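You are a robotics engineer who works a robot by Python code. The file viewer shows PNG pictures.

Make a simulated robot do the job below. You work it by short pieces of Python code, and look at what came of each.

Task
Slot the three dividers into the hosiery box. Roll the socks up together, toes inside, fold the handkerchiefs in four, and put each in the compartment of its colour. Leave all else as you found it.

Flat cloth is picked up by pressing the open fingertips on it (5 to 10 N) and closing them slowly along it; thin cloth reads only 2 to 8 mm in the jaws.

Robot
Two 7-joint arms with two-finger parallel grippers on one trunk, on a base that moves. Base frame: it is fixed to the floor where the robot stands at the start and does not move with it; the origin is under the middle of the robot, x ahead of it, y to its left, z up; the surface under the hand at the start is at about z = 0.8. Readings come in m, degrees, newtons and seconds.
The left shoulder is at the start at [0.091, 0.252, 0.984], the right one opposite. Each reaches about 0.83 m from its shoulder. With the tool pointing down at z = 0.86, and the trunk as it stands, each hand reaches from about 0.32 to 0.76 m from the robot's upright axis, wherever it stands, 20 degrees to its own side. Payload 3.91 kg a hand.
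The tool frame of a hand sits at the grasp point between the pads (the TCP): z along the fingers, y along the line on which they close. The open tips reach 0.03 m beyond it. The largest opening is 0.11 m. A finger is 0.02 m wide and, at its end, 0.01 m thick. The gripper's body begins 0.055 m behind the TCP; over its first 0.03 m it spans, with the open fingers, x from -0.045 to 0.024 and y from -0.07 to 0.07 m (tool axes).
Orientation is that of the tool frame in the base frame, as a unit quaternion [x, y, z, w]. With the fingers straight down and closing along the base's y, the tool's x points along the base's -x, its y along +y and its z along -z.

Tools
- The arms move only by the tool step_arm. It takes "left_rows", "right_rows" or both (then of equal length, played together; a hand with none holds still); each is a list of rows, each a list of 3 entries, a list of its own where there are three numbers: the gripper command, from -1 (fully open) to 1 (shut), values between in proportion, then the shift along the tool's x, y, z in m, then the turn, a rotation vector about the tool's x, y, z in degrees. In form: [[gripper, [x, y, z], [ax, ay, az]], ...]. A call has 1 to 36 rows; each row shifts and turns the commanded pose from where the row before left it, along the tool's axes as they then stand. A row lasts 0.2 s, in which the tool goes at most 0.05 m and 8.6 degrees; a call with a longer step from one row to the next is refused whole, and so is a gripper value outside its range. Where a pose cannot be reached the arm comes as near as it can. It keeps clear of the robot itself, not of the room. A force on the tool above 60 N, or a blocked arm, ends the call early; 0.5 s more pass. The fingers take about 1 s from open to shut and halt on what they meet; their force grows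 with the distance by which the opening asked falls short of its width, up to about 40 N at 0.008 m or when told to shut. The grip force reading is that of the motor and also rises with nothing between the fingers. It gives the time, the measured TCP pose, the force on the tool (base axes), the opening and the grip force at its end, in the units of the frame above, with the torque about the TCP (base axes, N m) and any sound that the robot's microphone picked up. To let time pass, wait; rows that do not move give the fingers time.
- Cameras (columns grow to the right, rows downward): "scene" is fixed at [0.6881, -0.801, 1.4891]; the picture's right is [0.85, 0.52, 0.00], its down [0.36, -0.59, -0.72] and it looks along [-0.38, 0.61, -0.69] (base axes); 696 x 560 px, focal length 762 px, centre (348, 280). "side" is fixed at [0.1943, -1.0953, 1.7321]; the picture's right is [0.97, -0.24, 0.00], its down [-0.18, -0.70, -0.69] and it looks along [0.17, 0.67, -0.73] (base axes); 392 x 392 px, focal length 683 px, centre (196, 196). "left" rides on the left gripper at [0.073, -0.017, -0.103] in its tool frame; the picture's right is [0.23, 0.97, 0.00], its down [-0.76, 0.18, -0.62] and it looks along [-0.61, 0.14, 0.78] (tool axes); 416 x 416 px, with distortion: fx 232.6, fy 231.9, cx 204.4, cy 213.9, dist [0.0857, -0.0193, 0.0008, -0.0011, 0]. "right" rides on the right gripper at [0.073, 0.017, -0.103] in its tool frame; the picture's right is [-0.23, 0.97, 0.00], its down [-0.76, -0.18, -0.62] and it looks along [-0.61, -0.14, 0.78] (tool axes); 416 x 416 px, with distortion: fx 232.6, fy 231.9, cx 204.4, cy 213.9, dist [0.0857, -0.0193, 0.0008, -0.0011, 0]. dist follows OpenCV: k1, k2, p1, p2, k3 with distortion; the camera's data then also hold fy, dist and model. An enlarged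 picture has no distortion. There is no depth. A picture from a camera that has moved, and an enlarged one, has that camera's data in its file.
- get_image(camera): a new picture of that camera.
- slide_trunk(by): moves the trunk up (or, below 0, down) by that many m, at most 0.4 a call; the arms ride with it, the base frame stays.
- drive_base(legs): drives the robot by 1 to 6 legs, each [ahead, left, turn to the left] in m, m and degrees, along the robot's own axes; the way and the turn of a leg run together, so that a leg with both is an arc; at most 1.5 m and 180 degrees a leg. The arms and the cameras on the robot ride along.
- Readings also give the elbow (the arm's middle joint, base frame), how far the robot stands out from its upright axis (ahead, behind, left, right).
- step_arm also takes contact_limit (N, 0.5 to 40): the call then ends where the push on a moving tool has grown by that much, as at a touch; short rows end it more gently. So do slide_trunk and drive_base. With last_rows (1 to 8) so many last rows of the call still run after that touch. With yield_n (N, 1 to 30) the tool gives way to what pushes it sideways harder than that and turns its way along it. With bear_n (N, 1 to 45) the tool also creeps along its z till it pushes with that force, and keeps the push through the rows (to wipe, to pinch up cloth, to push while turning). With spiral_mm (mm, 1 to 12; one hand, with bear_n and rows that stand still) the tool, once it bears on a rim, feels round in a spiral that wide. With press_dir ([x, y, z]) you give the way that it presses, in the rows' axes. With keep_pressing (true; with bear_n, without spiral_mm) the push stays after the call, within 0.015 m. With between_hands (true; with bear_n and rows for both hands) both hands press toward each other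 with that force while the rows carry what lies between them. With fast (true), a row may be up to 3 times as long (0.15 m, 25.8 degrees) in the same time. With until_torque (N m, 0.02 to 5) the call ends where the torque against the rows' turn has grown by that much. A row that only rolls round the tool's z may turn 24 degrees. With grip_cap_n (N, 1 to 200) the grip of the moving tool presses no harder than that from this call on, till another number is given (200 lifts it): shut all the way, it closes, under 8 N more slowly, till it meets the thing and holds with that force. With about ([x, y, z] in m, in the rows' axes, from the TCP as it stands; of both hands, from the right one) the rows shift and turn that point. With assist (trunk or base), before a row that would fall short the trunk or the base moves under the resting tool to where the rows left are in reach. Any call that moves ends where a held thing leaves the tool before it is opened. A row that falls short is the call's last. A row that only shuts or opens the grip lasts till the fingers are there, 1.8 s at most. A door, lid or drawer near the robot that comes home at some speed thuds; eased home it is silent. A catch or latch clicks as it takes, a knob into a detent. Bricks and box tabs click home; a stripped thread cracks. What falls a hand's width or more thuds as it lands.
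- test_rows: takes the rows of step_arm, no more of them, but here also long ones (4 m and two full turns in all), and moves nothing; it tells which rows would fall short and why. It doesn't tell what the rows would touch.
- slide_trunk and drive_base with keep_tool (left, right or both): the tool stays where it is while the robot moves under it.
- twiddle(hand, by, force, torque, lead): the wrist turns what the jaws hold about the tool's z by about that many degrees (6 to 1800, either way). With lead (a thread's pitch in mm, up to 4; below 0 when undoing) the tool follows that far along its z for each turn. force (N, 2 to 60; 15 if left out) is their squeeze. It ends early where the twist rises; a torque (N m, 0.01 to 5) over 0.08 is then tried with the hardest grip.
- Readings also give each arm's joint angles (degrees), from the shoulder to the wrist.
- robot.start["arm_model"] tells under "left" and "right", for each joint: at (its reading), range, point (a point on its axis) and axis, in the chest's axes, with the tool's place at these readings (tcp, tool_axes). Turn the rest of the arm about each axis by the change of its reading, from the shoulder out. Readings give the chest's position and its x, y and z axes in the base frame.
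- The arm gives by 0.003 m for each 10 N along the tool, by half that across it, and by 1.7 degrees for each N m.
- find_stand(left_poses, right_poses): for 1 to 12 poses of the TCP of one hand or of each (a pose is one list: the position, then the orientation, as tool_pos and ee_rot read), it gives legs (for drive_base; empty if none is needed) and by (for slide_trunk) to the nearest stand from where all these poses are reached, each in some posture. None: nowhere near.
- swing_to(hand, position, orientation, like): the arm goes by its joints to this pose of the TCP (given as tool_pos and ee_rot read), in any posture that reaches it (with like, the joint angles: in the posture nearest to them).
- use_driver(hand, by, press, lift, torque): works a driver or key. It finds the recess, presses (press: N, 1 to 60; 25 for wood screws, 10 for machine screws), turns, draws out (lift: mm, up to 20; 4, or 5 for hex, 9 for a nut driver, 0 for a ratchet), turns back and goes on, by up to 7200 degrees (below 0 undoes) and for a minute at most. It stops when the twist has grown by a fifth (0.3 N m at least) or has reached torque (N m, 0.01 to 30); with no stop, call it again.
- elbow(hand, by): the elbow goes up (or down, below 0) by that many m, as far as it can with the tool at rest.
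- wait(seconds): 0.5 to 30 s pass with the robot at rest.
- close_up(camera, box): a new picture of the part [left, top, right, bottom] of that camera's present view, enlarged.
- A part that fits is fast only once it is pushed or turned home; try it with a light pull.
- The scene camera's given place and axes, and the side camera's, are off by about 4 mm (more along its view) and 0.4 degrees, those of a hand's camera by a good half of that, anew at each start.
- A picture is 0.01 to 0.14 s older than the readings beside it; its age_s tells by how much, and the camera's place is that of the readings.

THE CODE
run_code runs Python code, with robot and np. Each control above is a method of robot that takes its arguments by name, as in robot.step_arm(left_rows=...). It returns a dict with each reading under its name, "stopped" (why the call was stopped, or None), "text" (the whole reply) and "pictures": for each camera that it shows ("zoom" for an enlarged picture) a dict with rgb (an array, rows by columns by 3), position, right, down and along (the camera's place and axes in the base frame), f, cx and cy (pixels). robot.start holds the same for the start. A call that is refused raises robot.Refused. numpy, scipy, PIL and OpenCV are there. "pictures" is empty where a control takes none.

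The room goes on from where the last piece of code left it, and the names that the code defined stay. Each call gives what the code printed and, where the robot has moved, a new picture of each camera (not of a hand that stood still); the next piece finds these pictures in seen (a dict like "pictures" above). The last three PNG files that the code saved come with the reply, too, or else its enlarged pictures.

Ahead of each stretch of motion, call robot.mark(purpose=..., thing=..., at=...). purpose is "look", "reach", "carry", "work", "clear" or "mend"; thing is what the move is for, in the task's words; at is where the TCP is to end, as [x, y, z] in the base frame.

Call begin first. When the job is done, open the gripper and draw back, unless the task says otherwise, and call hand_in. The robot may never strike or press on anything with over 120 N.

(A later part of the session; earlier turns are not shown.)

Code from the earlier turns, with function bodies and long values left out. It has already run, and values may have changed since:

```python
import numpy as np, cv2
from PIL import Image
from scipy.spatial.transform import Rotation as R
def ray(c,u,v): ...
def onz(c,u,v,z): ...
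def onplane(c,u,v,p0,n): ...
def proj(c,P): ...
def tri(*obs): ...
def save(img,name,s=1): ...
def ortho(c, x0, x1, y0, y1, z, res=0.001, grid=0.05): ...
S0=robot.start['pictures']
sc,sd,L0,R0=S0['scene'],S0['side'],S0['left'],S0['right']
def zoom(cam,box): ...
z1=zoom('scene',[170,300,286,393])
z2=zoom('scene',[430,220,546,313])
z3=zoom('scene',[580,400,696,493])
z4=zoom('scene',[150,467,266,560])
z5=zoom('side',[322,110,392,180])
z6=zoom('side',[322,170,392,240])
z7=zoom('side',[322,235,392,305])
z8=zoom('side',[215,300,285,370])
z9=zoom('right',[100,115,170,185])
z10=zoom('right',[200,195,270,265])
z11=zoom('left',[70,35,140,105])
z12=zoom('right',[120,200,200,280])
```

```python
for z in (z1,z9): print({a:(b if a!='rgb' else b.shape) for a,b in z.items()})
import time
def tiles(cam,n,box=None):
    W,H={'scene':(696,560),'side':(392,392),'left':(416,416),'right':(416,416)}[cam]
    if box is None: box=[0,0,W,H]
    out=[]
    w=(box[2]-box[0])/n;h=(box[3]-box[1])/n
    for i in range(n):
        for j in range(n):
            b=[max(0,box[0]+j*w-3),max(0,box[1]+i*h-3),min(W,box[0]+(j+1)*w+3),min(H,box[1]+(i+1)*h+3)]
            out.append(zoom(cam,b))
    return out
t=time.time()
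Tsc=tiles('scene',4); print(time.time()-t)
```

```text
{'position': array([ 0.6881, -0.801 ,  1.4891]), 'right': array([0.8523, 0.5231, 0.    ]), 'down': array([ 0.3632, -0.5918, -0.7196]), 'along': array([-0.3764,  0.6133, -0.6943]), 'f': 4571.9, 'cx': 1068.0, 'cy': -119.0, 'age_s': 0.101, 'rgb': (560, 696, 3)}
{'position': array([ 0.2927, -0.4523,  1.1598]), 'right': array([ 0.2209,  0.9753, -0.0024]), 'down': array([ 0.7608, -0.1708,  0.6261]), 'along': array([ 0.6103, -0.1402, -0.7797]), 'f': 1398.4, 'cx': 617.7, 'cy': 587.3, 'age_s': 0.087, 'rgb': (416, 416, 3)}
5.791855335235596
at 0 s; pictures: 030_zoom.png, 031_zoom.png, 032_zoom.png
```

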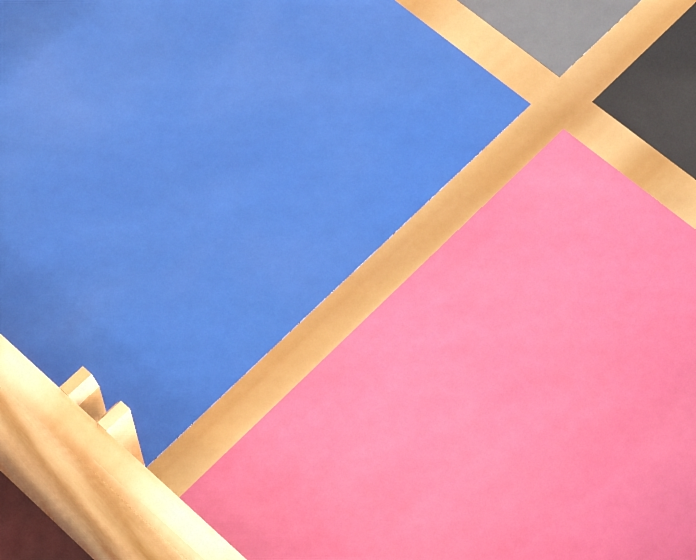

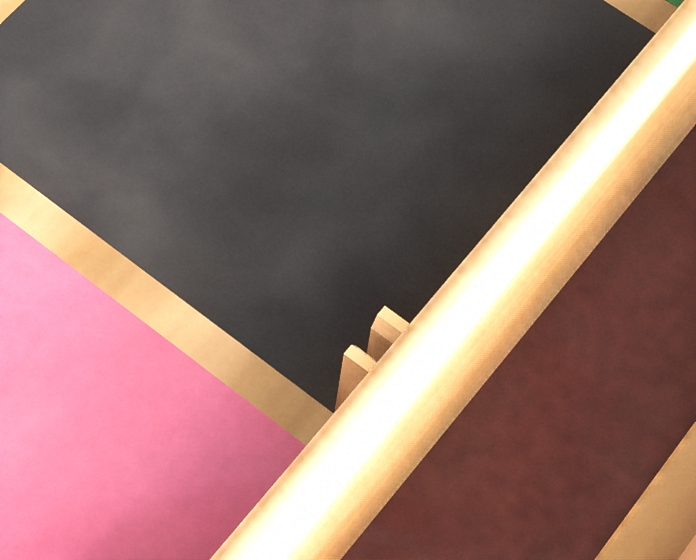

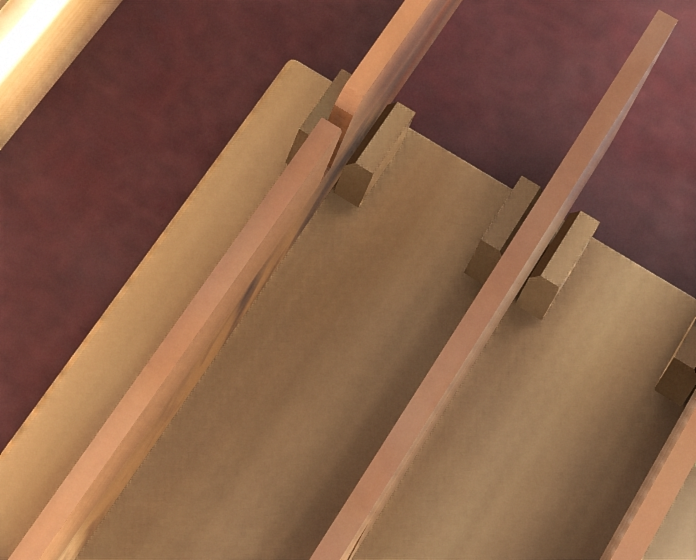

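```python
DIM={'scene':(696,560),'side':(392,392),'left':(416,416),'right':(416,416)}
def zat(cam,c,P,fac=6):
    W,H=DIM[cam]
    cc=dict(c); cc.pop('dist',None)
    u,v=proj(cc,P)[0]
    w=int(round(W/fac));h=int(round(H/fac))
    l=int(np.clip(round(u-w/2),0,W-w));t=int(np.clip(round(v-h/2),0,H-h))
    return zoom(cam,[l,t,l+w,t+h])
def sheet(zs,name,cols=3,size=460):
    ims=[];
    for z in zs:
        im=z['rgb'];h,w=im.shape[:2]
        can=np.zeros((size,size,3),np.uint8)
        y0=max(0,(h-size)//2);x0=max(0,(w-size)//2)
        cr=im[y0:y0+size,x0:x0+size];can[:cr.shape[0],:cr.shape[1]]=cr
        ims.append((can,x0,y0))
    while len(ims)%cols: ims.append((np.zeros((size,size,3),np.uint8),0,0))
    save(np.vstack([np.hstack([i[0] for i in ims[k:k+cols]]) for k in range(0,len(ims),cols)]),name)
    def pick(u,v):
        k=int(v//size)*cols+int(u//size)
        return (zs[k],u%size+ims[k][1],v%size+ims[k][2])
    return pick
X1=[0.4265,-0.437,0.819];X2=[0.449,-0.280,0.819]
zsA=[zat('scene',sc,X1),zat('side',sd,X1),zat('right',R0,X1),zat('scene',sc,X2),zat('side',sd,X2),zat('right',R0,X2)]
pA=sheet(zsA,'a.png')
E1=[0.405,-0.582,0.875];E2=[0.47,-0.133,0.875];F1=[0.582,-0.458,0.87];F2=[0.604,-0.303,0.87];N1=[0.272,-0.414,0.87];N2=[0.295,-0.258,0.87]
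zsB=[zat('scene',sc,F1),zat('side',sd,F1),zat('right',R0,F1),zat('scene',sc,F2),zat('side',sd,F2),zat('left',L0,X2),zat('scene',sc,E1),zat('side',sd,E1),zat('right',R0,E1)]
pB=sheet(zsB,'b.png')
zsC=[zat('scene',sc,N1),zat('side',sd,N1),zat('scene',sc,N2),zat('side',sd,N2),zat('scene',sc,E2),zat('left',L0,E2)]
pC=sheet(zsC,'c.png')
```

```text
at 0 s; pictures: a.png, b.png, c.png
```

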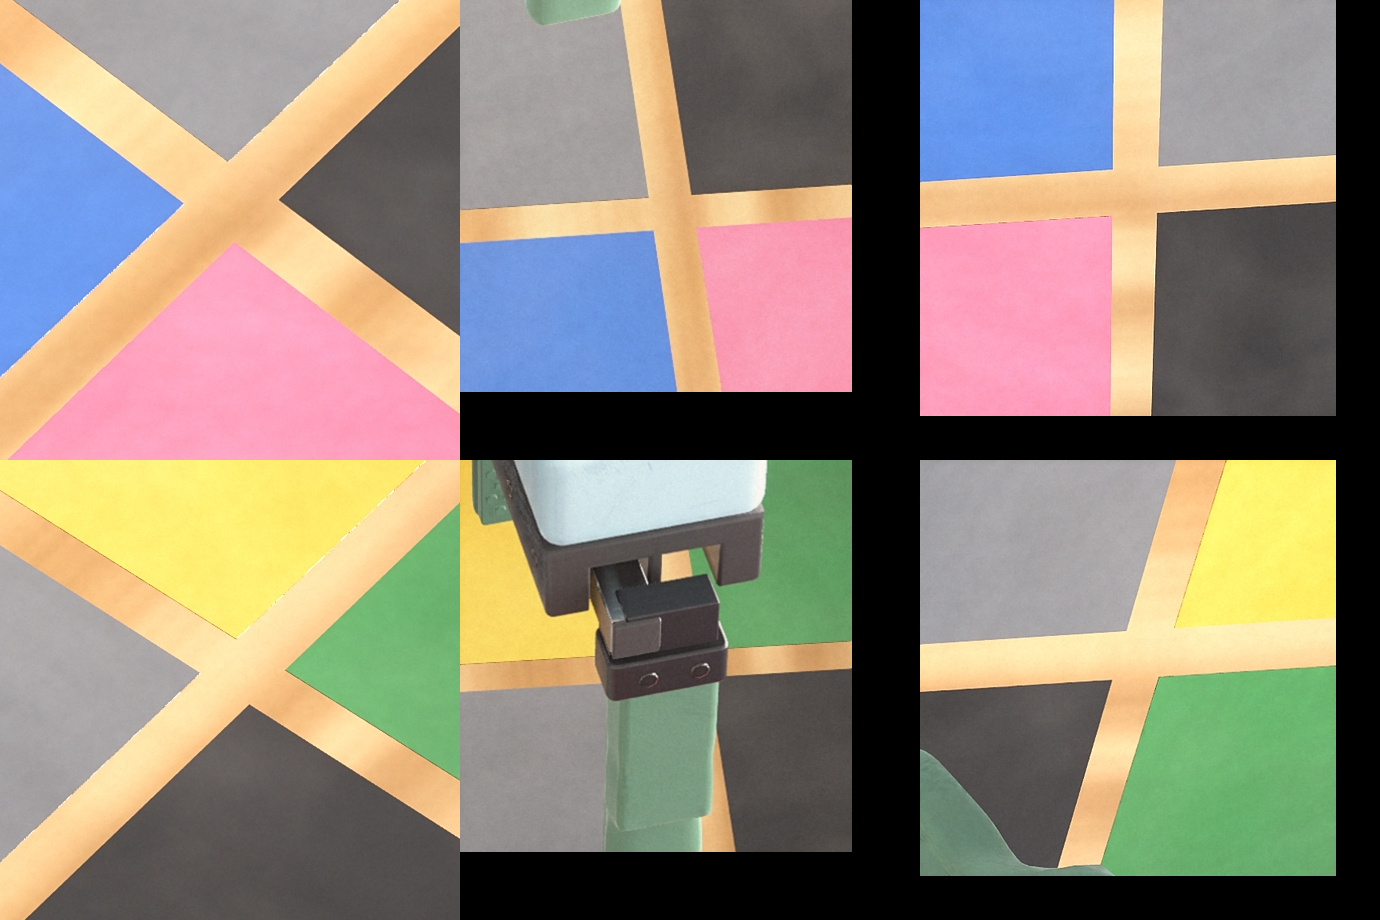

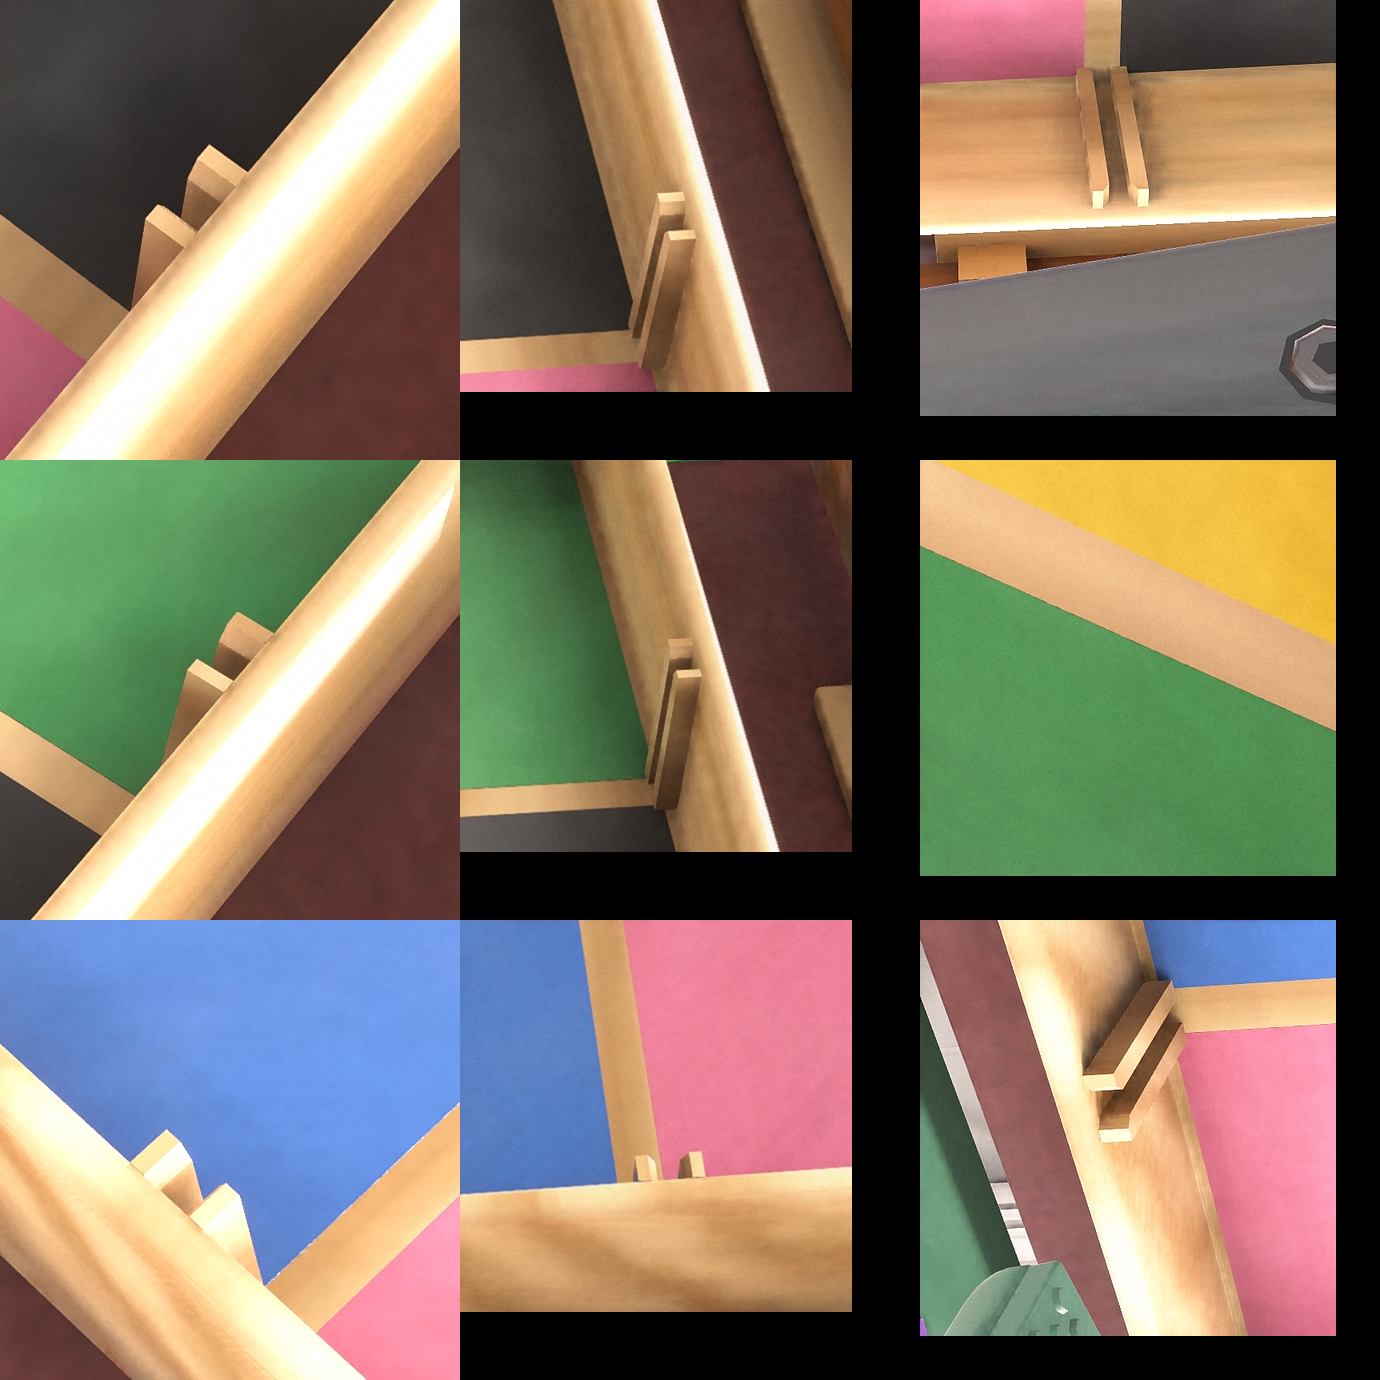

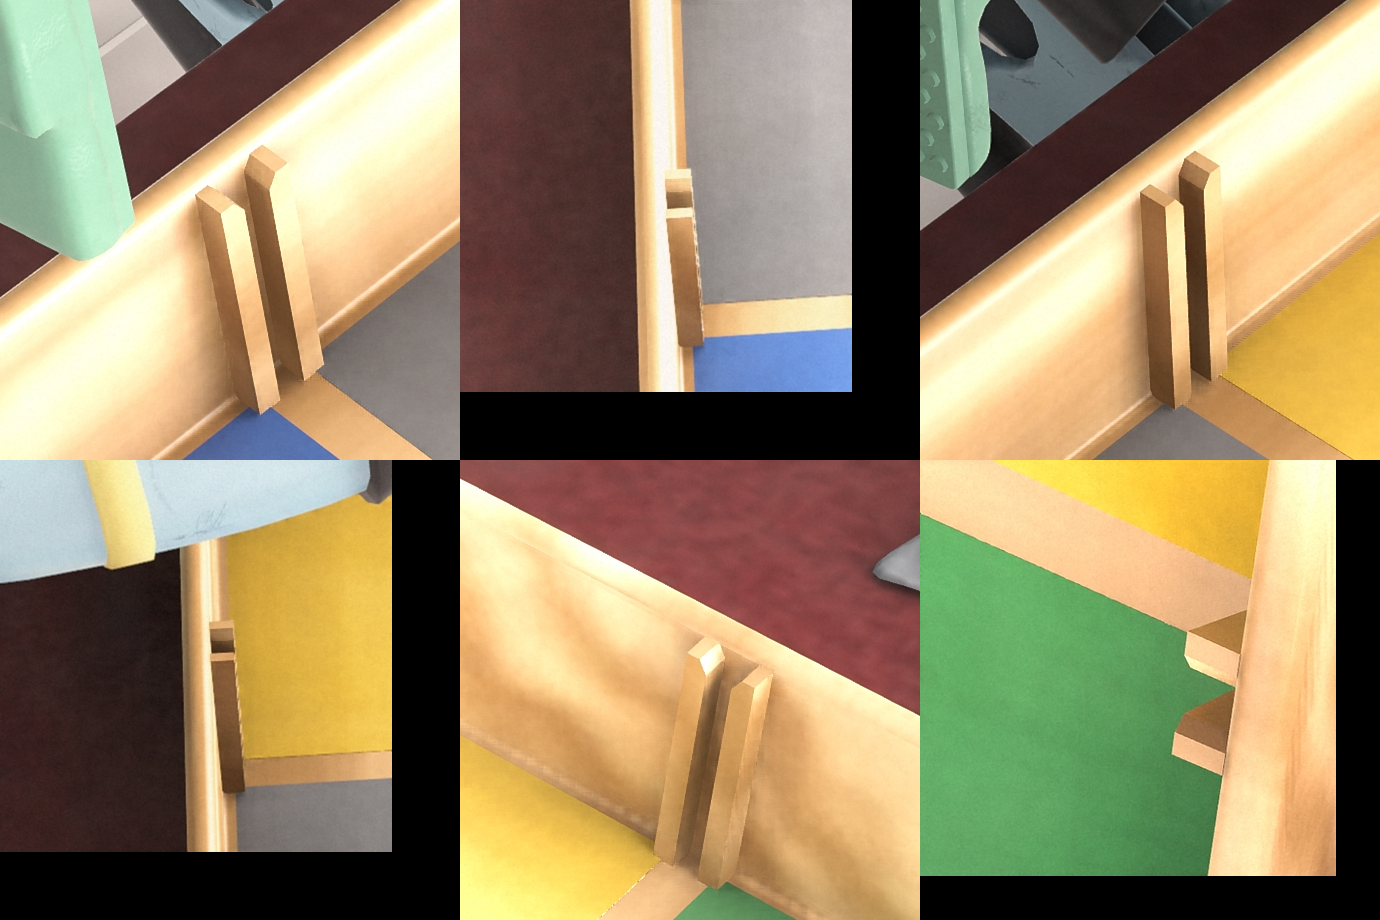

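```python
from scipy.optimize import least_squares
np.set_printoptions(precision=4,suppress=True,linewidth=160)
OBS=[] # (camname, (cam,u,v), modelfunc)
def add(name,pk,f): OBS.append((name,pk,f))
def fl(sa,sp,sb): return lambda m:(sa*m['g'],sp*m['p']+sb*m['g'],m['zf'])
for n,pts in (('scene',[(184,203),(228,161),(279,200),(235,243)]),('side',[(653,231),(648,198),(691,195),(698,228)]),('right0',[(1113,170),(1158,167),(1157,213),(1112,216)])):
    for pt,(sa,sb) in zip(pts,[(-1,-1),(-1,1),(1,1),(1,-1)]): add(n,pA(*pt),fl(sa,-1,sb))
for n,pts in (('scene',[(200,673),(237,638),(285,670),(249,704)]),('right0',[(1127,631),(1174,627),(1159,677),(1112,680)])):
    for pt,(sa,sb) in zip(pts,[(-1,-1),(-1,1),(1,1),(1,-1)]): add(n,pA(*pt),fl(sa,1,sb))
def rb(sa,sp,sw): return lambda m:(sa*m['ar'],sp*m['p']+sw*m['wo'],m['zr'])
def re(sb,sw): return lambda m:(sw*m['wo'],sb*m['br'],m['zr'])
for n,pt,f in [('scene',(209,145),rb(1,-1,1)),('side',(658,194),rb(1,-1,1)),('right0',(1148,189),rb(1,-1,1)),('scene',(146,216),rb(1,-1,-1)),('side',(668,240),rb(1,-1,-1)),('right0',(1092,191),rb(1,-1,-1)),
 ('scene',(237,612),rb(1,1,1)),('side',(668,640),rb(1,1,1)),('scene',(187,670),rb(1,1,-1)),('side',(677,679),rb(1,1,-1)),
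 ('scene',(166,1130),re(-1,-1)),('side',(635,1157),re(-1,-1)),('right0',(1114,1075),re(-1,-1)),('scene',(240,1195),re(-1,1)),('side',(702,1152),re(-1,1)),('right0',(1132,1141),re(-1,1))]: add(n,pB(*pt),f)
for n,pt,f in [('scene',(220,214),rb(-1,-1,-1)),('side',(692,217),rb(-1,-1,-1)),('scene',(287,162),rb(-1,-1,1)),('side',(691,169),rb(-1,-1,1)),('scene',(1165,208),rb(-1,1,-1)),('side',(234,661),rb(-1,1,-1)),('scene',(1220,166),rb(-1,1,1)),('side',(233,620),rb(-1,1,1)),
 ('scene',(688,654),re(1,-1)),('left0',(1187,632),re(1,-1)),('scene',(749,687),re(1,1)),('left0',(1172,755),re(1,1))]: add(n,pC(*pt),f)
MK=['x0','y0','yaw','zf','p','g','zr','ar','br','wo']
m0=[0.437,-0.358,-8.3,0.819,0.079,0.006,0.875,0.15,0.22,0.008]
CN=['scene','side','right0','left0']
SIG={'scene':(0.004,0.4),'side':(0.004,0.4),'right0':(0.003,0.3),'left0':(0.004,0.3)}
def corr(c,d):
    c=dict(c);Rm=R.from_rotvec(np.radians(d[3:6])).as_matrix()
    c['position']=np.array(c['position'])+d[:3]
    for k in ('right','down','along'): c[k]=Rm@np.array(c[k])
    return c
def b2w(m,P):
    a=np.radians(m['yaw']);P=np.array(P,float)
    return np.array([m['x0']+P[0]*np.cos(a)-P[1]*np.sin(a),m['y0']+P[0]*np.sin(a)+P[1]*np.cos(a),P[2]])
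def w2b(m,P):
    a=np.radians(m['yaw']);dx=P[0]-m['x0'];dy=P[1]-m['y0']
    return np.array([dx*np.cos(a)+dy*np.sin(a),-dx*np.sin(a)+dy*np.cos(a),P[2]])
def resid(x):
    m=dict(zip(MK,x[:len(MK)]));D={n:x[len(MK)+6*i:len(MK)+6*i+6] for i,n in enumerate(CN)}
    r=[]
    for n,(c,u,v),f in OBS:
        r+=list((proj(corr(c,D[n]),b2w(m,f(m)))[0]-[u,v])/1.5)
    for n in CN: r+=list(D[n][:3]/SIG[n][0])+list(D[n][3:]/SIG[n][1])
    return np.array(r)
sol=least_squares(resid,np.r_[m0,np.zeros(6*len(CN))],x_scale='jac')
BM=dict(zip(MK,sol.x[:len(MK)]));DC={n:sol.x[len(MK)+6*i:len(MK)+6*i+6] for i,n in enumerate(CN)}
print({k:round(v,4) for k,v in BM.items()});print(DC)
print(np.round(sol.fun[:2*len(OBS)]*1.5,1))
cov=np.linalg.inv(sol.jac.T@sol.jac);print(np.sqrt(np.diag(cov))[:10])
```

```text
{'x0': np.float64(0.4411), 'y0': np.float64(-0.3556), 'yaw': np.float64(-9.25), 'zf': np.float64(0.8046), 'p': np.float64(0.0809), 'g': np.float64(0.0059), 'zr': np.float64(0.8625), 'ar': np.float64(0.1531), 'br': np.float64(0.2331), 'wo': np.float64(0.008)}
{'scene': array([ 0.0038, -0.0027, -0.0027, -0.3551, -0.3645,  0.0277]), 'side': array([ 0.0001,  0.0038,  0.0006, -0.2579,  0.074 ,  0.2732]), 'right0': array([-0.0024, -0.0011,  0.0016,  0.2357,  0.0702, -0.1518]), 'left0': array([ 0.0003,  0.0009, -0.0008,  0.0272, -0.0062, -0.0142])}
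[-1.   1.8  0.7  0.6 -0.7 -1.1 -2.2 -0.3  0.9  0.5  0.9 -0.4 -0.4 -0.1 -2.1  0.8 -1.6 -0.   0.3 -0.  -0.  -0.2 -1.  -0.3 -0.2  0.3 -0.1  0.3  0.1 -1.4 -0.9
  0.1 -1.2  0.7  1.2  1.5  1.1 -0.2 -0.3 -0.2  0.5 -1.  -1.  -0.   0.6 -0.8  0.6  1.2  1.9 -0.   1.3 -0.2 -0.6 -0.1 -0.8  0.4 -0.1 -0.4  0.8 -0.5  1.3 -0.4
  0.7 -0.6 -0.6 -0.2 -0.5  0.  -0.9 -0.3  0.2 -0.2  1.3 -0.7  0.4 -0.5  0.8  1.1 -0.4  0.  -0.6 -0.3  0.2 -0.5 -1.2  0.6 -0.3  1.3 -1.5 -1.   0.2  0.2  4.2
  0.8 -0.2 -0.2]
[0.0021 0.0022 0.1722 0.003  0.0003 0.0001 0.0028 0.0006 0.001  0.0001]
at 0 s; pictures: none, as the robot has not moved
```

```python
def C(c,n): return corr(c,DC[n])
scc,sdc=C(sc,'scene'),C(sd,'side')
print(tri((scc,1347/2,697/2),(sdc,1019/3,358/3)),tri((scc,1378/2,842/2),(sdc,1130/3,440/3)))
D1=tri((scc,1347/2,697/2),(sdc,1019/3,358/3))[0];D2=tri((scc,1378/2,842/2),(sdc,1130/3,440/3))[0]
bdir=b2w(BM,[0,1,0])-b2w(BM,[0,0,0]); adir=b2w(BM,[1,0,0])-b2w(BM,[0,0,0])
zsD=[zat('scene',scc,D1),zat('side',sdc,D1),zat('scene',scc,D2),zat('side',sdc,D2),zat('scene',scc,D1-0.157*bdir),zat('side',sdc,D1-0.157*bdir),zat('side',sdc,D1-0.32*bdir),zat('scene',scc,D1-0.32*bdir),zat('right',R0,D1-0.47*bdir-[0,0,0.06])]
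pD=sheet(zsD,'a.png')
```

```text
(array([ 0.7121, -0.1667,  0.8626]), [0.0006, 0.0006]) (array([ 0.7497, -0.2555,  0.8631]), [0.0008, 0.0008])
at 0 s; pictures: a.png
```

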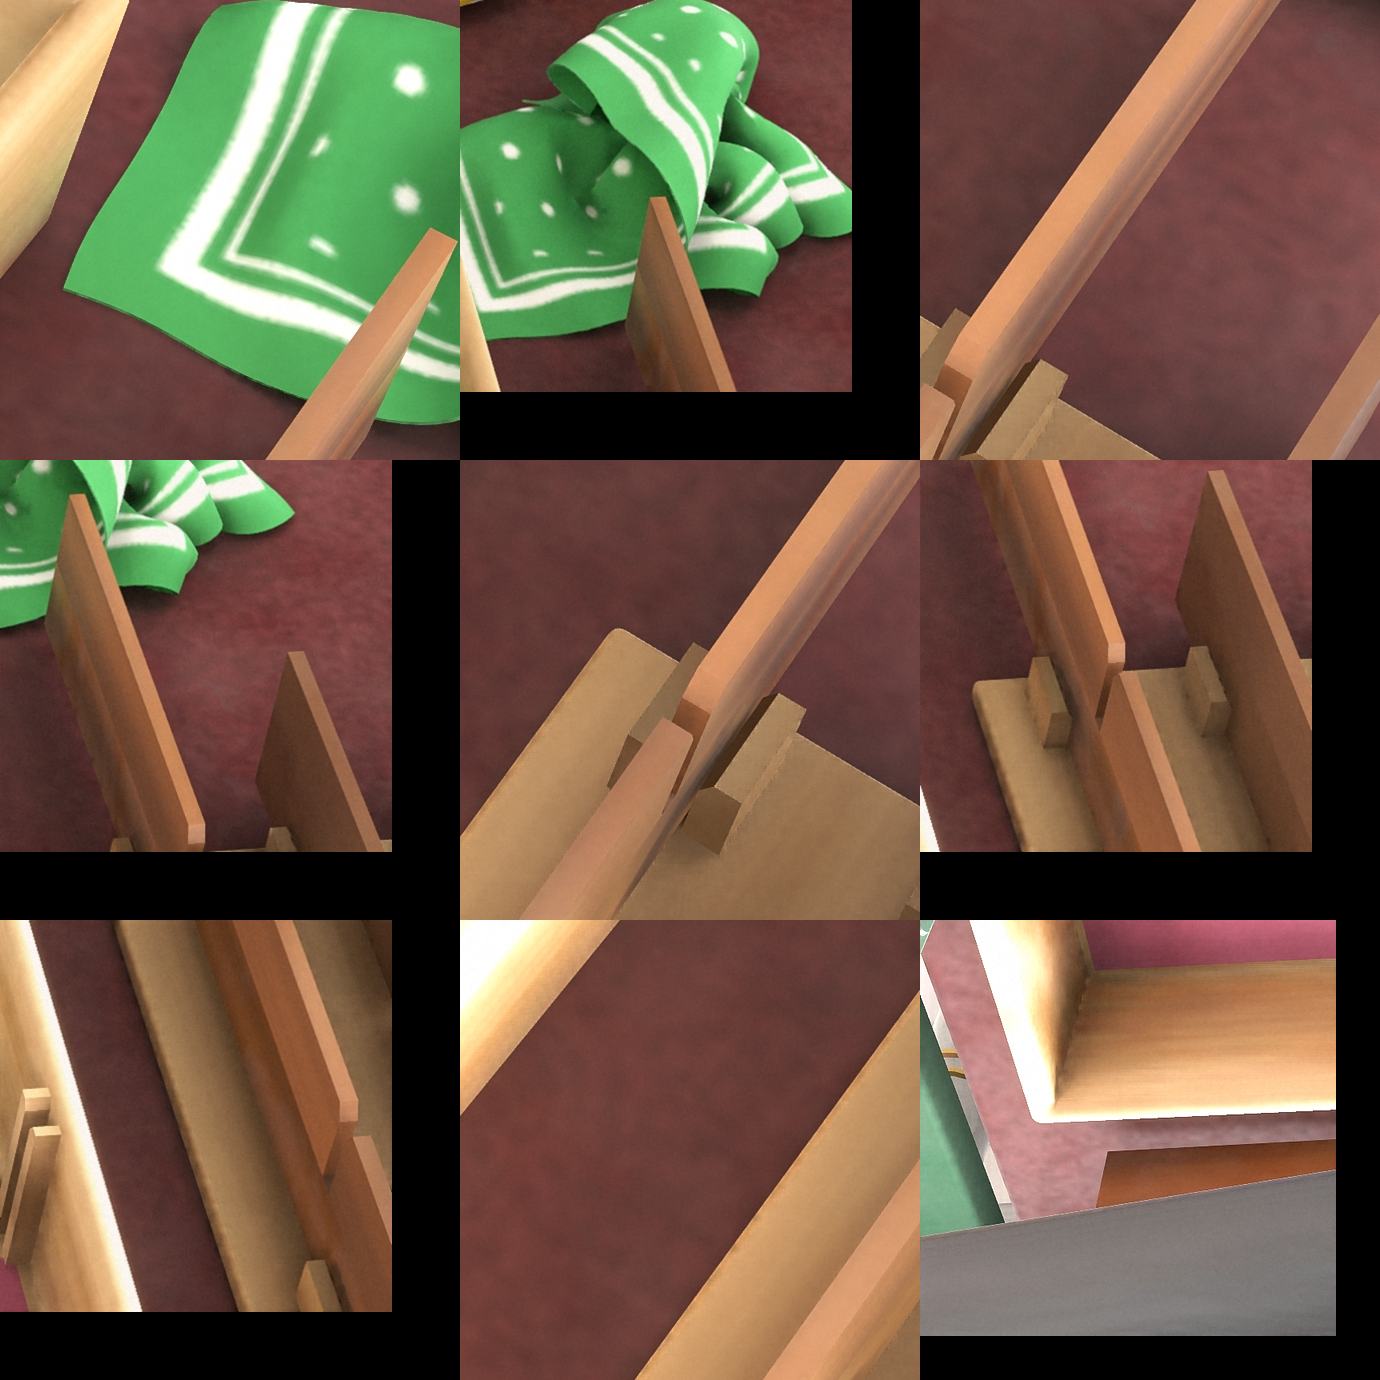

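```python
def cc(pk,n): return (C(pk[0],n),pk[1],pk[2])
def show(nm,*o):
    X,e=tri(*o);print(nm,X,'box',w2b(BM,X),e);return X
A1=show('long top near',cc(pD(431,228),'scene'),cc(pD(650,198),'side'))
A2=show('long top far',cc(pD(457,241),'scene'),cc(pD(665,197),'side'))
A3=show('notch1 near',cc(pD(666,718),'scene'),cc(pD(1121,673),'side'))
A4=show('notch1 other near',cc(pD(681,699),'scene'),cc(pD(1109,656),'side'))
# single view at height
zt=(A1[2]+A2[2])/2
for nm,p,n in [('notch2 a',(339,1101),'side'),('notch2 b',(354,1137),'side'),('notch1 a',(1108,643),'side'),('notch1 b',(1121,673),'side'),('short near',(289,652),'side'),('short far',(303,651),'side')]:
    print(nm,w2b(BM,onz(*cc(pD(*p),n),zt)))
c3=C(z3,'scene')
B1=show('short1 top near',(c3,639,678-560),cc(pD(289,652),'side'));B2=show('short1 top far',(c3,668,694-560),cc(pD(303,651),'side'))
c=C(Tsc[15],'scene')
for nm,p in [('long near edge',(12,559)),('long near',(322,119)),('short1 near',(312,559)),('short1 far',(346,559)),('short1 near',(659,10)),('short2 near',(607,559)),('short2 near',(695,392)),('short2 far',(641,559))]:
    print(nm,w2b(BM,onz(c,*p,zt)))
P0=b2w(BM,w2b(BM,A1));
print('long bottom left',w2b(BM,onplane(*cc(pD(624,322),'side'),A1,adir)))
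print('long bottom right',w2b(BM,onplane(*cc(pD(1108,1151),'right0'),A1,adir)))
print('notch bottom',w2b(BM,onplane(*cc(pD(1097,722),'side'),A1,adir)))
print('rack corner',show('rack',cc(pD(617,628),'scene'),cc(pD(976,680),'side')))
def Qd(yaw,tilt=0,roll=0):
    # tool down; yaw about base z; tilt>0: fingertips lean toward the hand's forward (-tool x)
    return (R.from_euler('z',yaw,degrees=True)*R.from_euler('y',-tilt,degrees=True)*R.from_euler('x',roll,degrees=True)*R.from_quat([0,1,0,0]))
for yaw in (-9.25+90,-9.25-90):
  for a in (0.24,0.29,0.335):
    P=b2w(BM,[a,0.0,0.875]);P2=b2w(BM,[0,0,0.875]);P3=b2w(BM,[a,0,0.96])
    r=robot.find_stand(right_poses=[list(p)+list(Qd(yaw).as_quat()) for p in (P,P2,P3)]);print(yaw,a,r['text'])
```

```text
long top near [ 0.7098 -0.1662  0.8621] box [0.2348 0.2301 0.8621] [0.0001, 0.0001]
long top far [ 0.7146 -0.1671  0.8624] box [0.2397 0.2299 0.8624] [0.0, 0.0]
notch1 near [ 0.6856 -0.3289  0.8627] box [0.2371 0.0656 0.8627] [0.0, 0.0]
notch1 other near [ 0.6863 -0.3206  0.86  ] box [0.2364 0.0739 0.86  ] [0.0012, 0.0012]
notch2 a [ 0.2382 -0.0836  0.8622]
notch2 b [ 0.2388 -0.0962  0.8622]
notch1 a [0.2365 0.0788 0.8622]
notch1 b [0.2373 0.0661 0.8622]
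short near [0.2862 0.1507 0.8622]
short far [0.2907 0.1508 0.8622]
short1 top near [ 0.7471 -0.2539  0.8632] box [0.2858 0.1495 0.8632] [0.0001, 0.0001]
short1 top far [ 0.7521 -0.2538  0.8624] box [0.2906 0.1504 0.8624] [0.0002, 0.0002]
long near edge [ 0.2388 -0.0805  0.8622]
long near [0.2368 0.0654 0.8622]
short1 near [ 0.2881 -0.0378  0.8622]
short1 far [ 0.2937 -0.0329  0.8622]
short1 near [0.2858 0.1502 0.8622]
short2 near [0.3367 0.0042 0.8622]
short2 near [0.3351 0.055  0.8622]
short2 far [0.3423 0.0091 0.8622]
long bottom left [0.2348 0.2315 0.8069]
long bottom right [ 0.2348 -0.2461  0.8118]
notch bottom [0.2348 0.0689 0.8386]
rack [ 0.6716 -0.2721  0.8065] box [0.2142 0.1194 0.8065] [0.0004, 0.0004]
rack corner [ 0.6716 -0.2721  0.8065]
80.75 0.24 legs: [[0.075, 0.0, 0.0], [0.0, 0.0, 15.0]]
by: 0.0
80.75 0.29 legs: [[0.15, -0.15, 0.0]]
by: 0.2
80.75 0.335 legs: [[0.075, -0.075, 0.0], [0.0, 0.0, 60.0]]
by: 0.2
-99.25 0.24 legs: [[0.075, 0.0, 0.0], [0.0, 0.0, 15.0]]
by: 0.0
-99.25 0.29 legs: [[0.15, -0.15, 0.0]]
by: 0.2
-99.25 0.335 legs: [[0.075, -0.075, 0.0], [0.0, 0.0, 60.0]]
by: 0.2
at 0 s; pictures: scene, side
```

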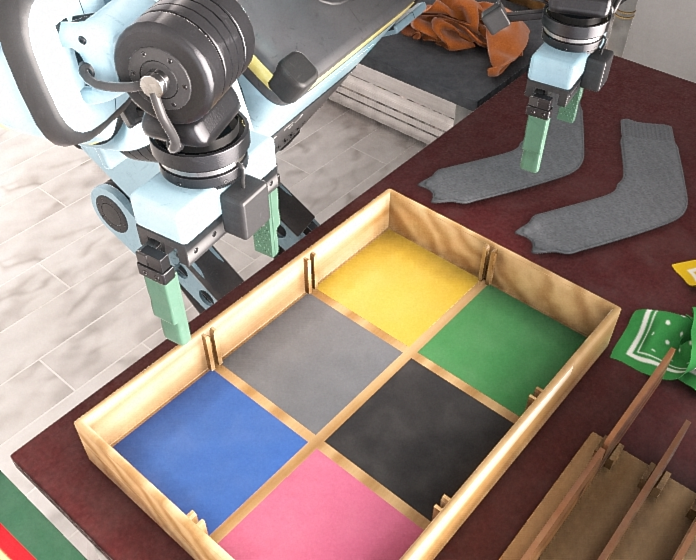

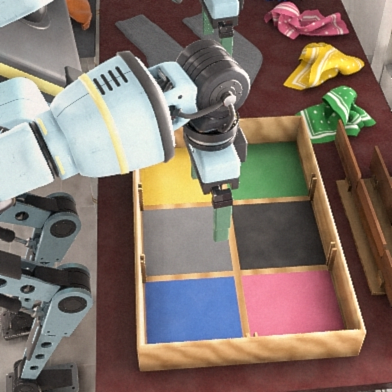

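```python
za=zoom('scene',[60,0,460,322]); zb=zoom('side',[0,0,196,196]); zc=zoom('side',[0,180,212,392])
save(za['rgb'],'a.png',2); save(np.hstack([zb['rgb'],zc['rgb']]),'b.png',2)
print('orange',tri((scc,985/2,152/2),(sdc,252/3,88/3)))
for nm,c,p in [('front edge',scc,(22/2,912/2)),('front edge',scc,(1000/2,180/2)),('left edge',scc,(1230/2,112/2)),('left edge',scc,(1390/2,163/2)),('front',sdc,(288/3,1170/3)),('front',sdc,(298/3,10/3)),('back',sdc,(1023/3,3/3)),('back',sdc,(1173/3,315/3))]:
    P=onz(c,*p,0.798);print(nm,P,w2b(BM,P))
```

```text
orange (array([0.2739, 0.3687, 0.7979]), [0.0006, 0.0006])
front edge [ 0.1642 -0.6133  0.798 ] [-0.2319 -0.2989  0.798 ]
front edge [0.3042 0.3326 0.798 ] [-0.2457  0.6572  0.798 ]
left edge [0.4363 0.5556 0.798 ] [-0.1512  0.8986  0.798 ]
left edge [0.5845 0.5399 0.798 ] [-0.0024  0.9069  0.798 ]
front [ 0.1664 -0.5865  0.798 ] [-0.234  -0.2721  0.798 ]
front [0.3273 0.4762 0.798 ] [-0.246   0.8026  0.798 ]
back [0.931  0.3382 0.798 ] [0.3721 0.7635 0.798 ]
back [ 0.8757 -0.0794  0.798 ] [0.3845 0.3425 0.798 ]
at 0 s; pictures: a.png, b.png
```

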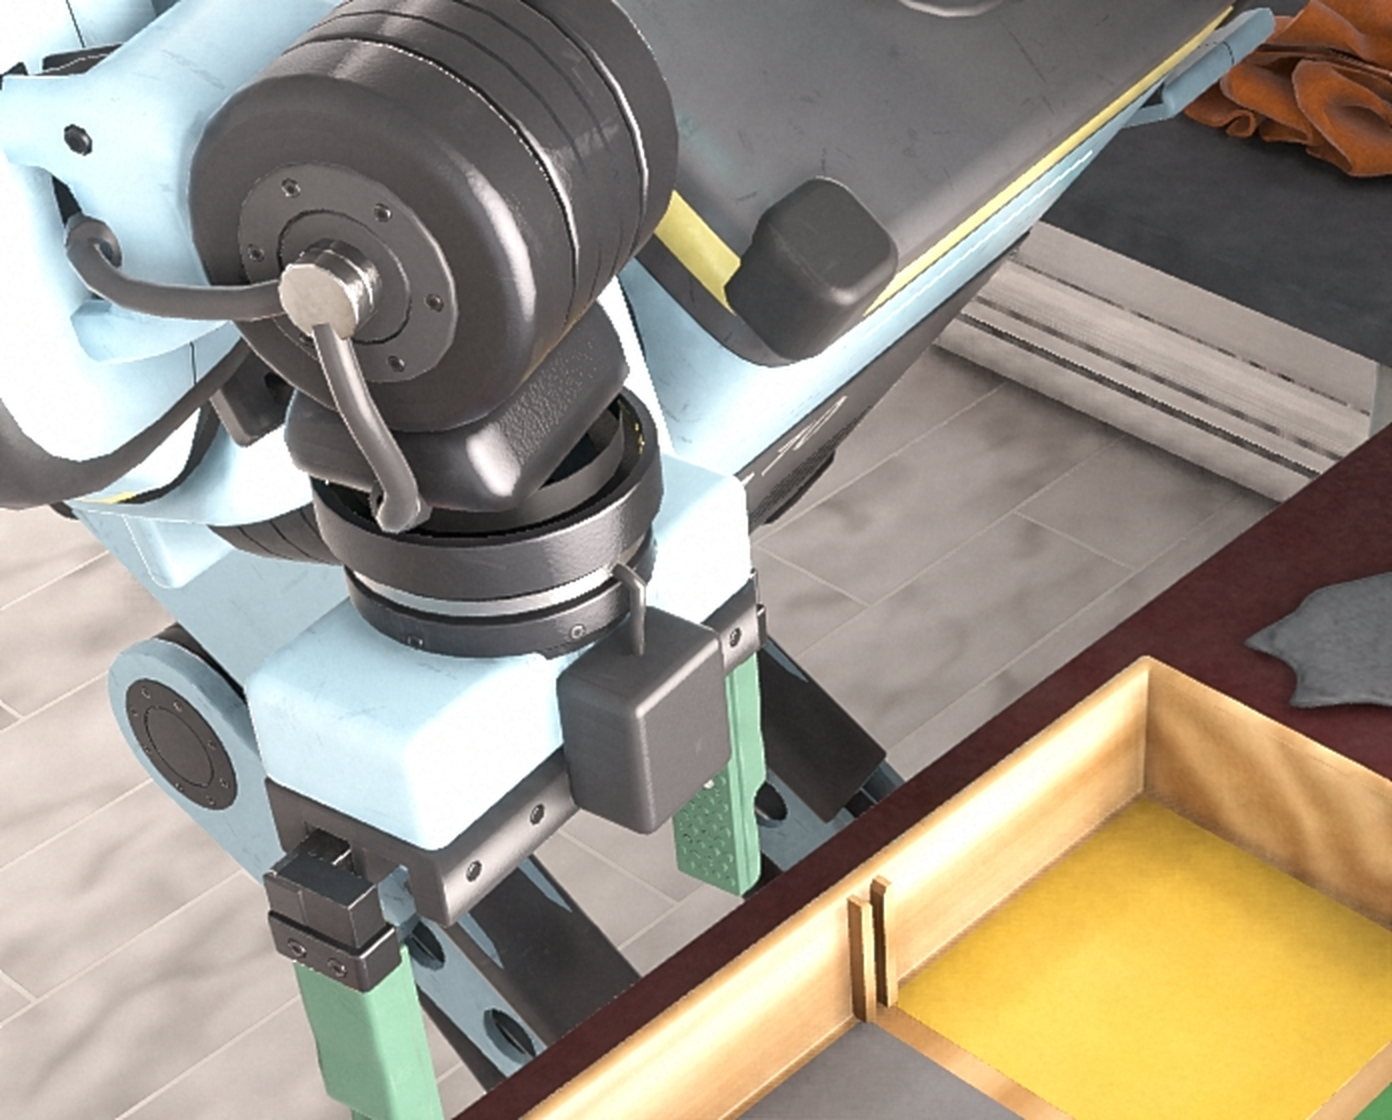

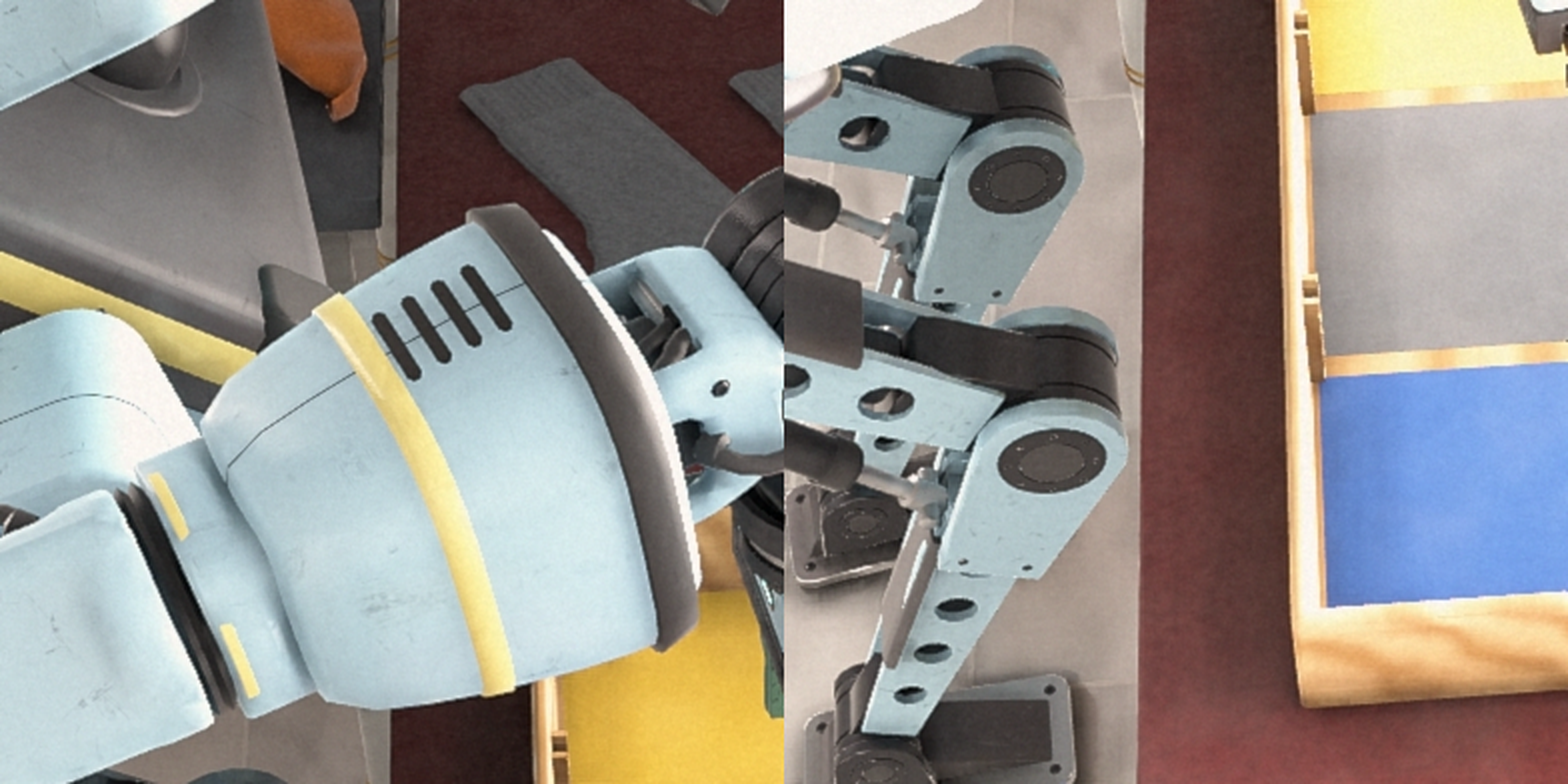

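```python
zac,zbc,zcc=C(za,'scene'),C(zb,'side'),C(zc,'side')
CH=np.array(robot.start['chest position']);CA=np.array(robot.start['chest axes'])
X,e=tri((zac,820/2,182/2),(zbc,268/2,268/2));print(X,e,CA@(X-CH))
# front top edge of the chest seen in both: intersect by fitting line along y
def line_y(obs):
    A=[];b=[]
    for c,u,v in obs:
        p,d=ray(c,u,v); n=np.array([d[2],-d[0]]);n/=np.linalg.norm(n);A.append(n);b.append(n@p[[0,2]])
    return np.linalg.lstsq(np.array(A),np.array(b),rcond=None)[0]
xz=line_y([(zac,1000/2,180/2),(zac,1200/2,25/2),(zbc,265/2,10/2),(zbc,320/2,250/2)]);print('top front edge',xz,CA@(np.array([xz[0],0,xz[1]])-CH))
for p in [(1030,232),(820,470),(765,523)]:
    for y in (0.1,0.15): 
        P=onplane(zac,p[0]/2,p[1]/2,[0,y,0],[0,1,0]);print(p,y,P,CA@(P-CH))
print('knee',onplane(zcc,(1050-784)/2,460/2,[0,-0.17,0],[0,1,0]),'toe',onz(zcc,(1070-784)/2,680/2,0.02))
AM=robot.start['arm_model']
def fk(h,q,ch=None,ca=None):
    m=AM[h];Rm=np.eye(3);t=np.zeros(3);el=None
    for i in range(7):
        ax=np.array(m['axis'][i]);ax/=np.linalg.norm(ax);p=np.array(m['point'][i])
        if i==3: el=Rm@p+t
        if i==5: wr=Rm@p+t
        Ri=R.from_rotvec(ax*np.radians(q[i]-m['at'][i])).as_matrix()
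        t=Rm@(p-Ri@p)+t;Rm=Rm@Ri
    P=Rm@np.array(m['tcp'])+t;Ro=Rm@np.array(m['tool_axes']).T
    ch=CH if ch is None else ch; ca=CA if ca is None else ca
    return ch+ca.T@P,ca.T@Ro,ch+ca.T@el,ch+ca.T@wr
for h in ('left','right'): print(fk(h,AM[h]['at']))
```

```text
[ 0.2101 -0.1345  1.0524] [0.0003, 0.0003] [ 0.0743 -0.1345  0.1261]
top front edge [0.2338 1.0243] [0.11   0.     0.1177]
(1030, 232) 0.1 [0.1525 0.1    0.9072] [ 0.1146  0.1    -0.0248]
(1030, 232) 0.15 [0.1226 0.15   0.8752] [ 0.1098  0.15   -0.0684]
(820, 470) 0.1 [0.0324 0.1    0.7424] [ 0.1166  0.1    -0.2287]
(820, 470) 0.15 [-0.0041  0.15    0.7012] [ 0.1118  0.15   -0.2835]
(765, 523) 0.1 [-0.0043  0.1     0.6973] [ 0.114   0.1    -0.2868]
(765, 523) 0.15 [-0.0428  0.15    0.6537] [ 0.1091  0.15   -0.3448]
knee [ 0.1327 -0.17    0.438 ] toe [ 0.1037 -0.0748  0.02  ]
(array([ 0.499 , -0.0296,  0.9954]), array([[-0.9999, -0.0066, -0.0061],
       [-0.0066,  1.    ,  0.0062],
       [ 0.0061,  0.0063, -0.9999]]), array([0.3936, 0.2527, 1.126 ]), array([ 0.5002, -0.0308,  1.1855]))
(array([ 0.3672, -0.469 ,  1.0577]), array([[-1.    , -0.0068,  0.0024],
       [-0.0068,  1.    , -0.0025],
       [-0.0024, -0.0024, -1.    ]]), array([ 0.0662, -0.5117,  1.1923]), array([ 0.3667, -0.4685,  1.2476]))
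at 0 s; pictures: none, as the robot has not moved
```

```python
ST=dict(robot.start)
def upd(r):
    global ST
    for k,v in r.items():
        if k not in('pictures',): ST[k]=v
    return r
G1=b2w(BM,[0.2405,-0.009,0.865])
robot.mark(purpose='reach',thing='long divider',at=[float(x) for x in G1])
r=upd(robot.drive_base(legs=[[0.12,0.0,-8.6]]));print(r['text'])
```

```text
time_s: 1.6
left_tool_pos: [0.6074, -0.1131, 0.9953]
left_ee_rot: [0.073, 0.997, 0.004, -0.003]
left_force: [-0.1, -0.3, 0.0]
left_wrist_torque: [0.04, -0.01, 0.0]
left_grip_width: 0.11
left_finger_force: 0.0
left_joint angles: [151.7, 5.3, -88.3, 77.6, 114.0, -99.3, 75.0]
left_elbow: [0.545, 0.182, 1.1259]
right_tool_pos: [0.4113, -0.5276, 1.0578]
right_ee_rot: [0.072, 0.997, -0.002, 0.001]
right_force: [0.1, -0.2, -0.1]
right_wrist_torque: [0.03, 0.0, -0.01]
right_grip_width: 0.11
right_finger_force: 0.0
right_joint angles: [51.7, 128.6, 1.4, 104.8, 131.0, -96.6, 12.0]
right_elbow: [0.107, -0.524, 1.1918]
trunk travel left (down, up): [-0.242, 0.272]
robot x, y, heading: [0.1198, -0.0064, -8.5]
stands out: [0.54, 0.32, 0.32, 0.59]
chest position: [0.193, -0.0201, 0.9955]
chest axes: [[0.7932, -0.1206, -0.5969], [0.1503, 0.9886, 0.0], [0.5901, -0.0897, 0.8023]]
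at 2 s; pictures: scene, right, left, side
```

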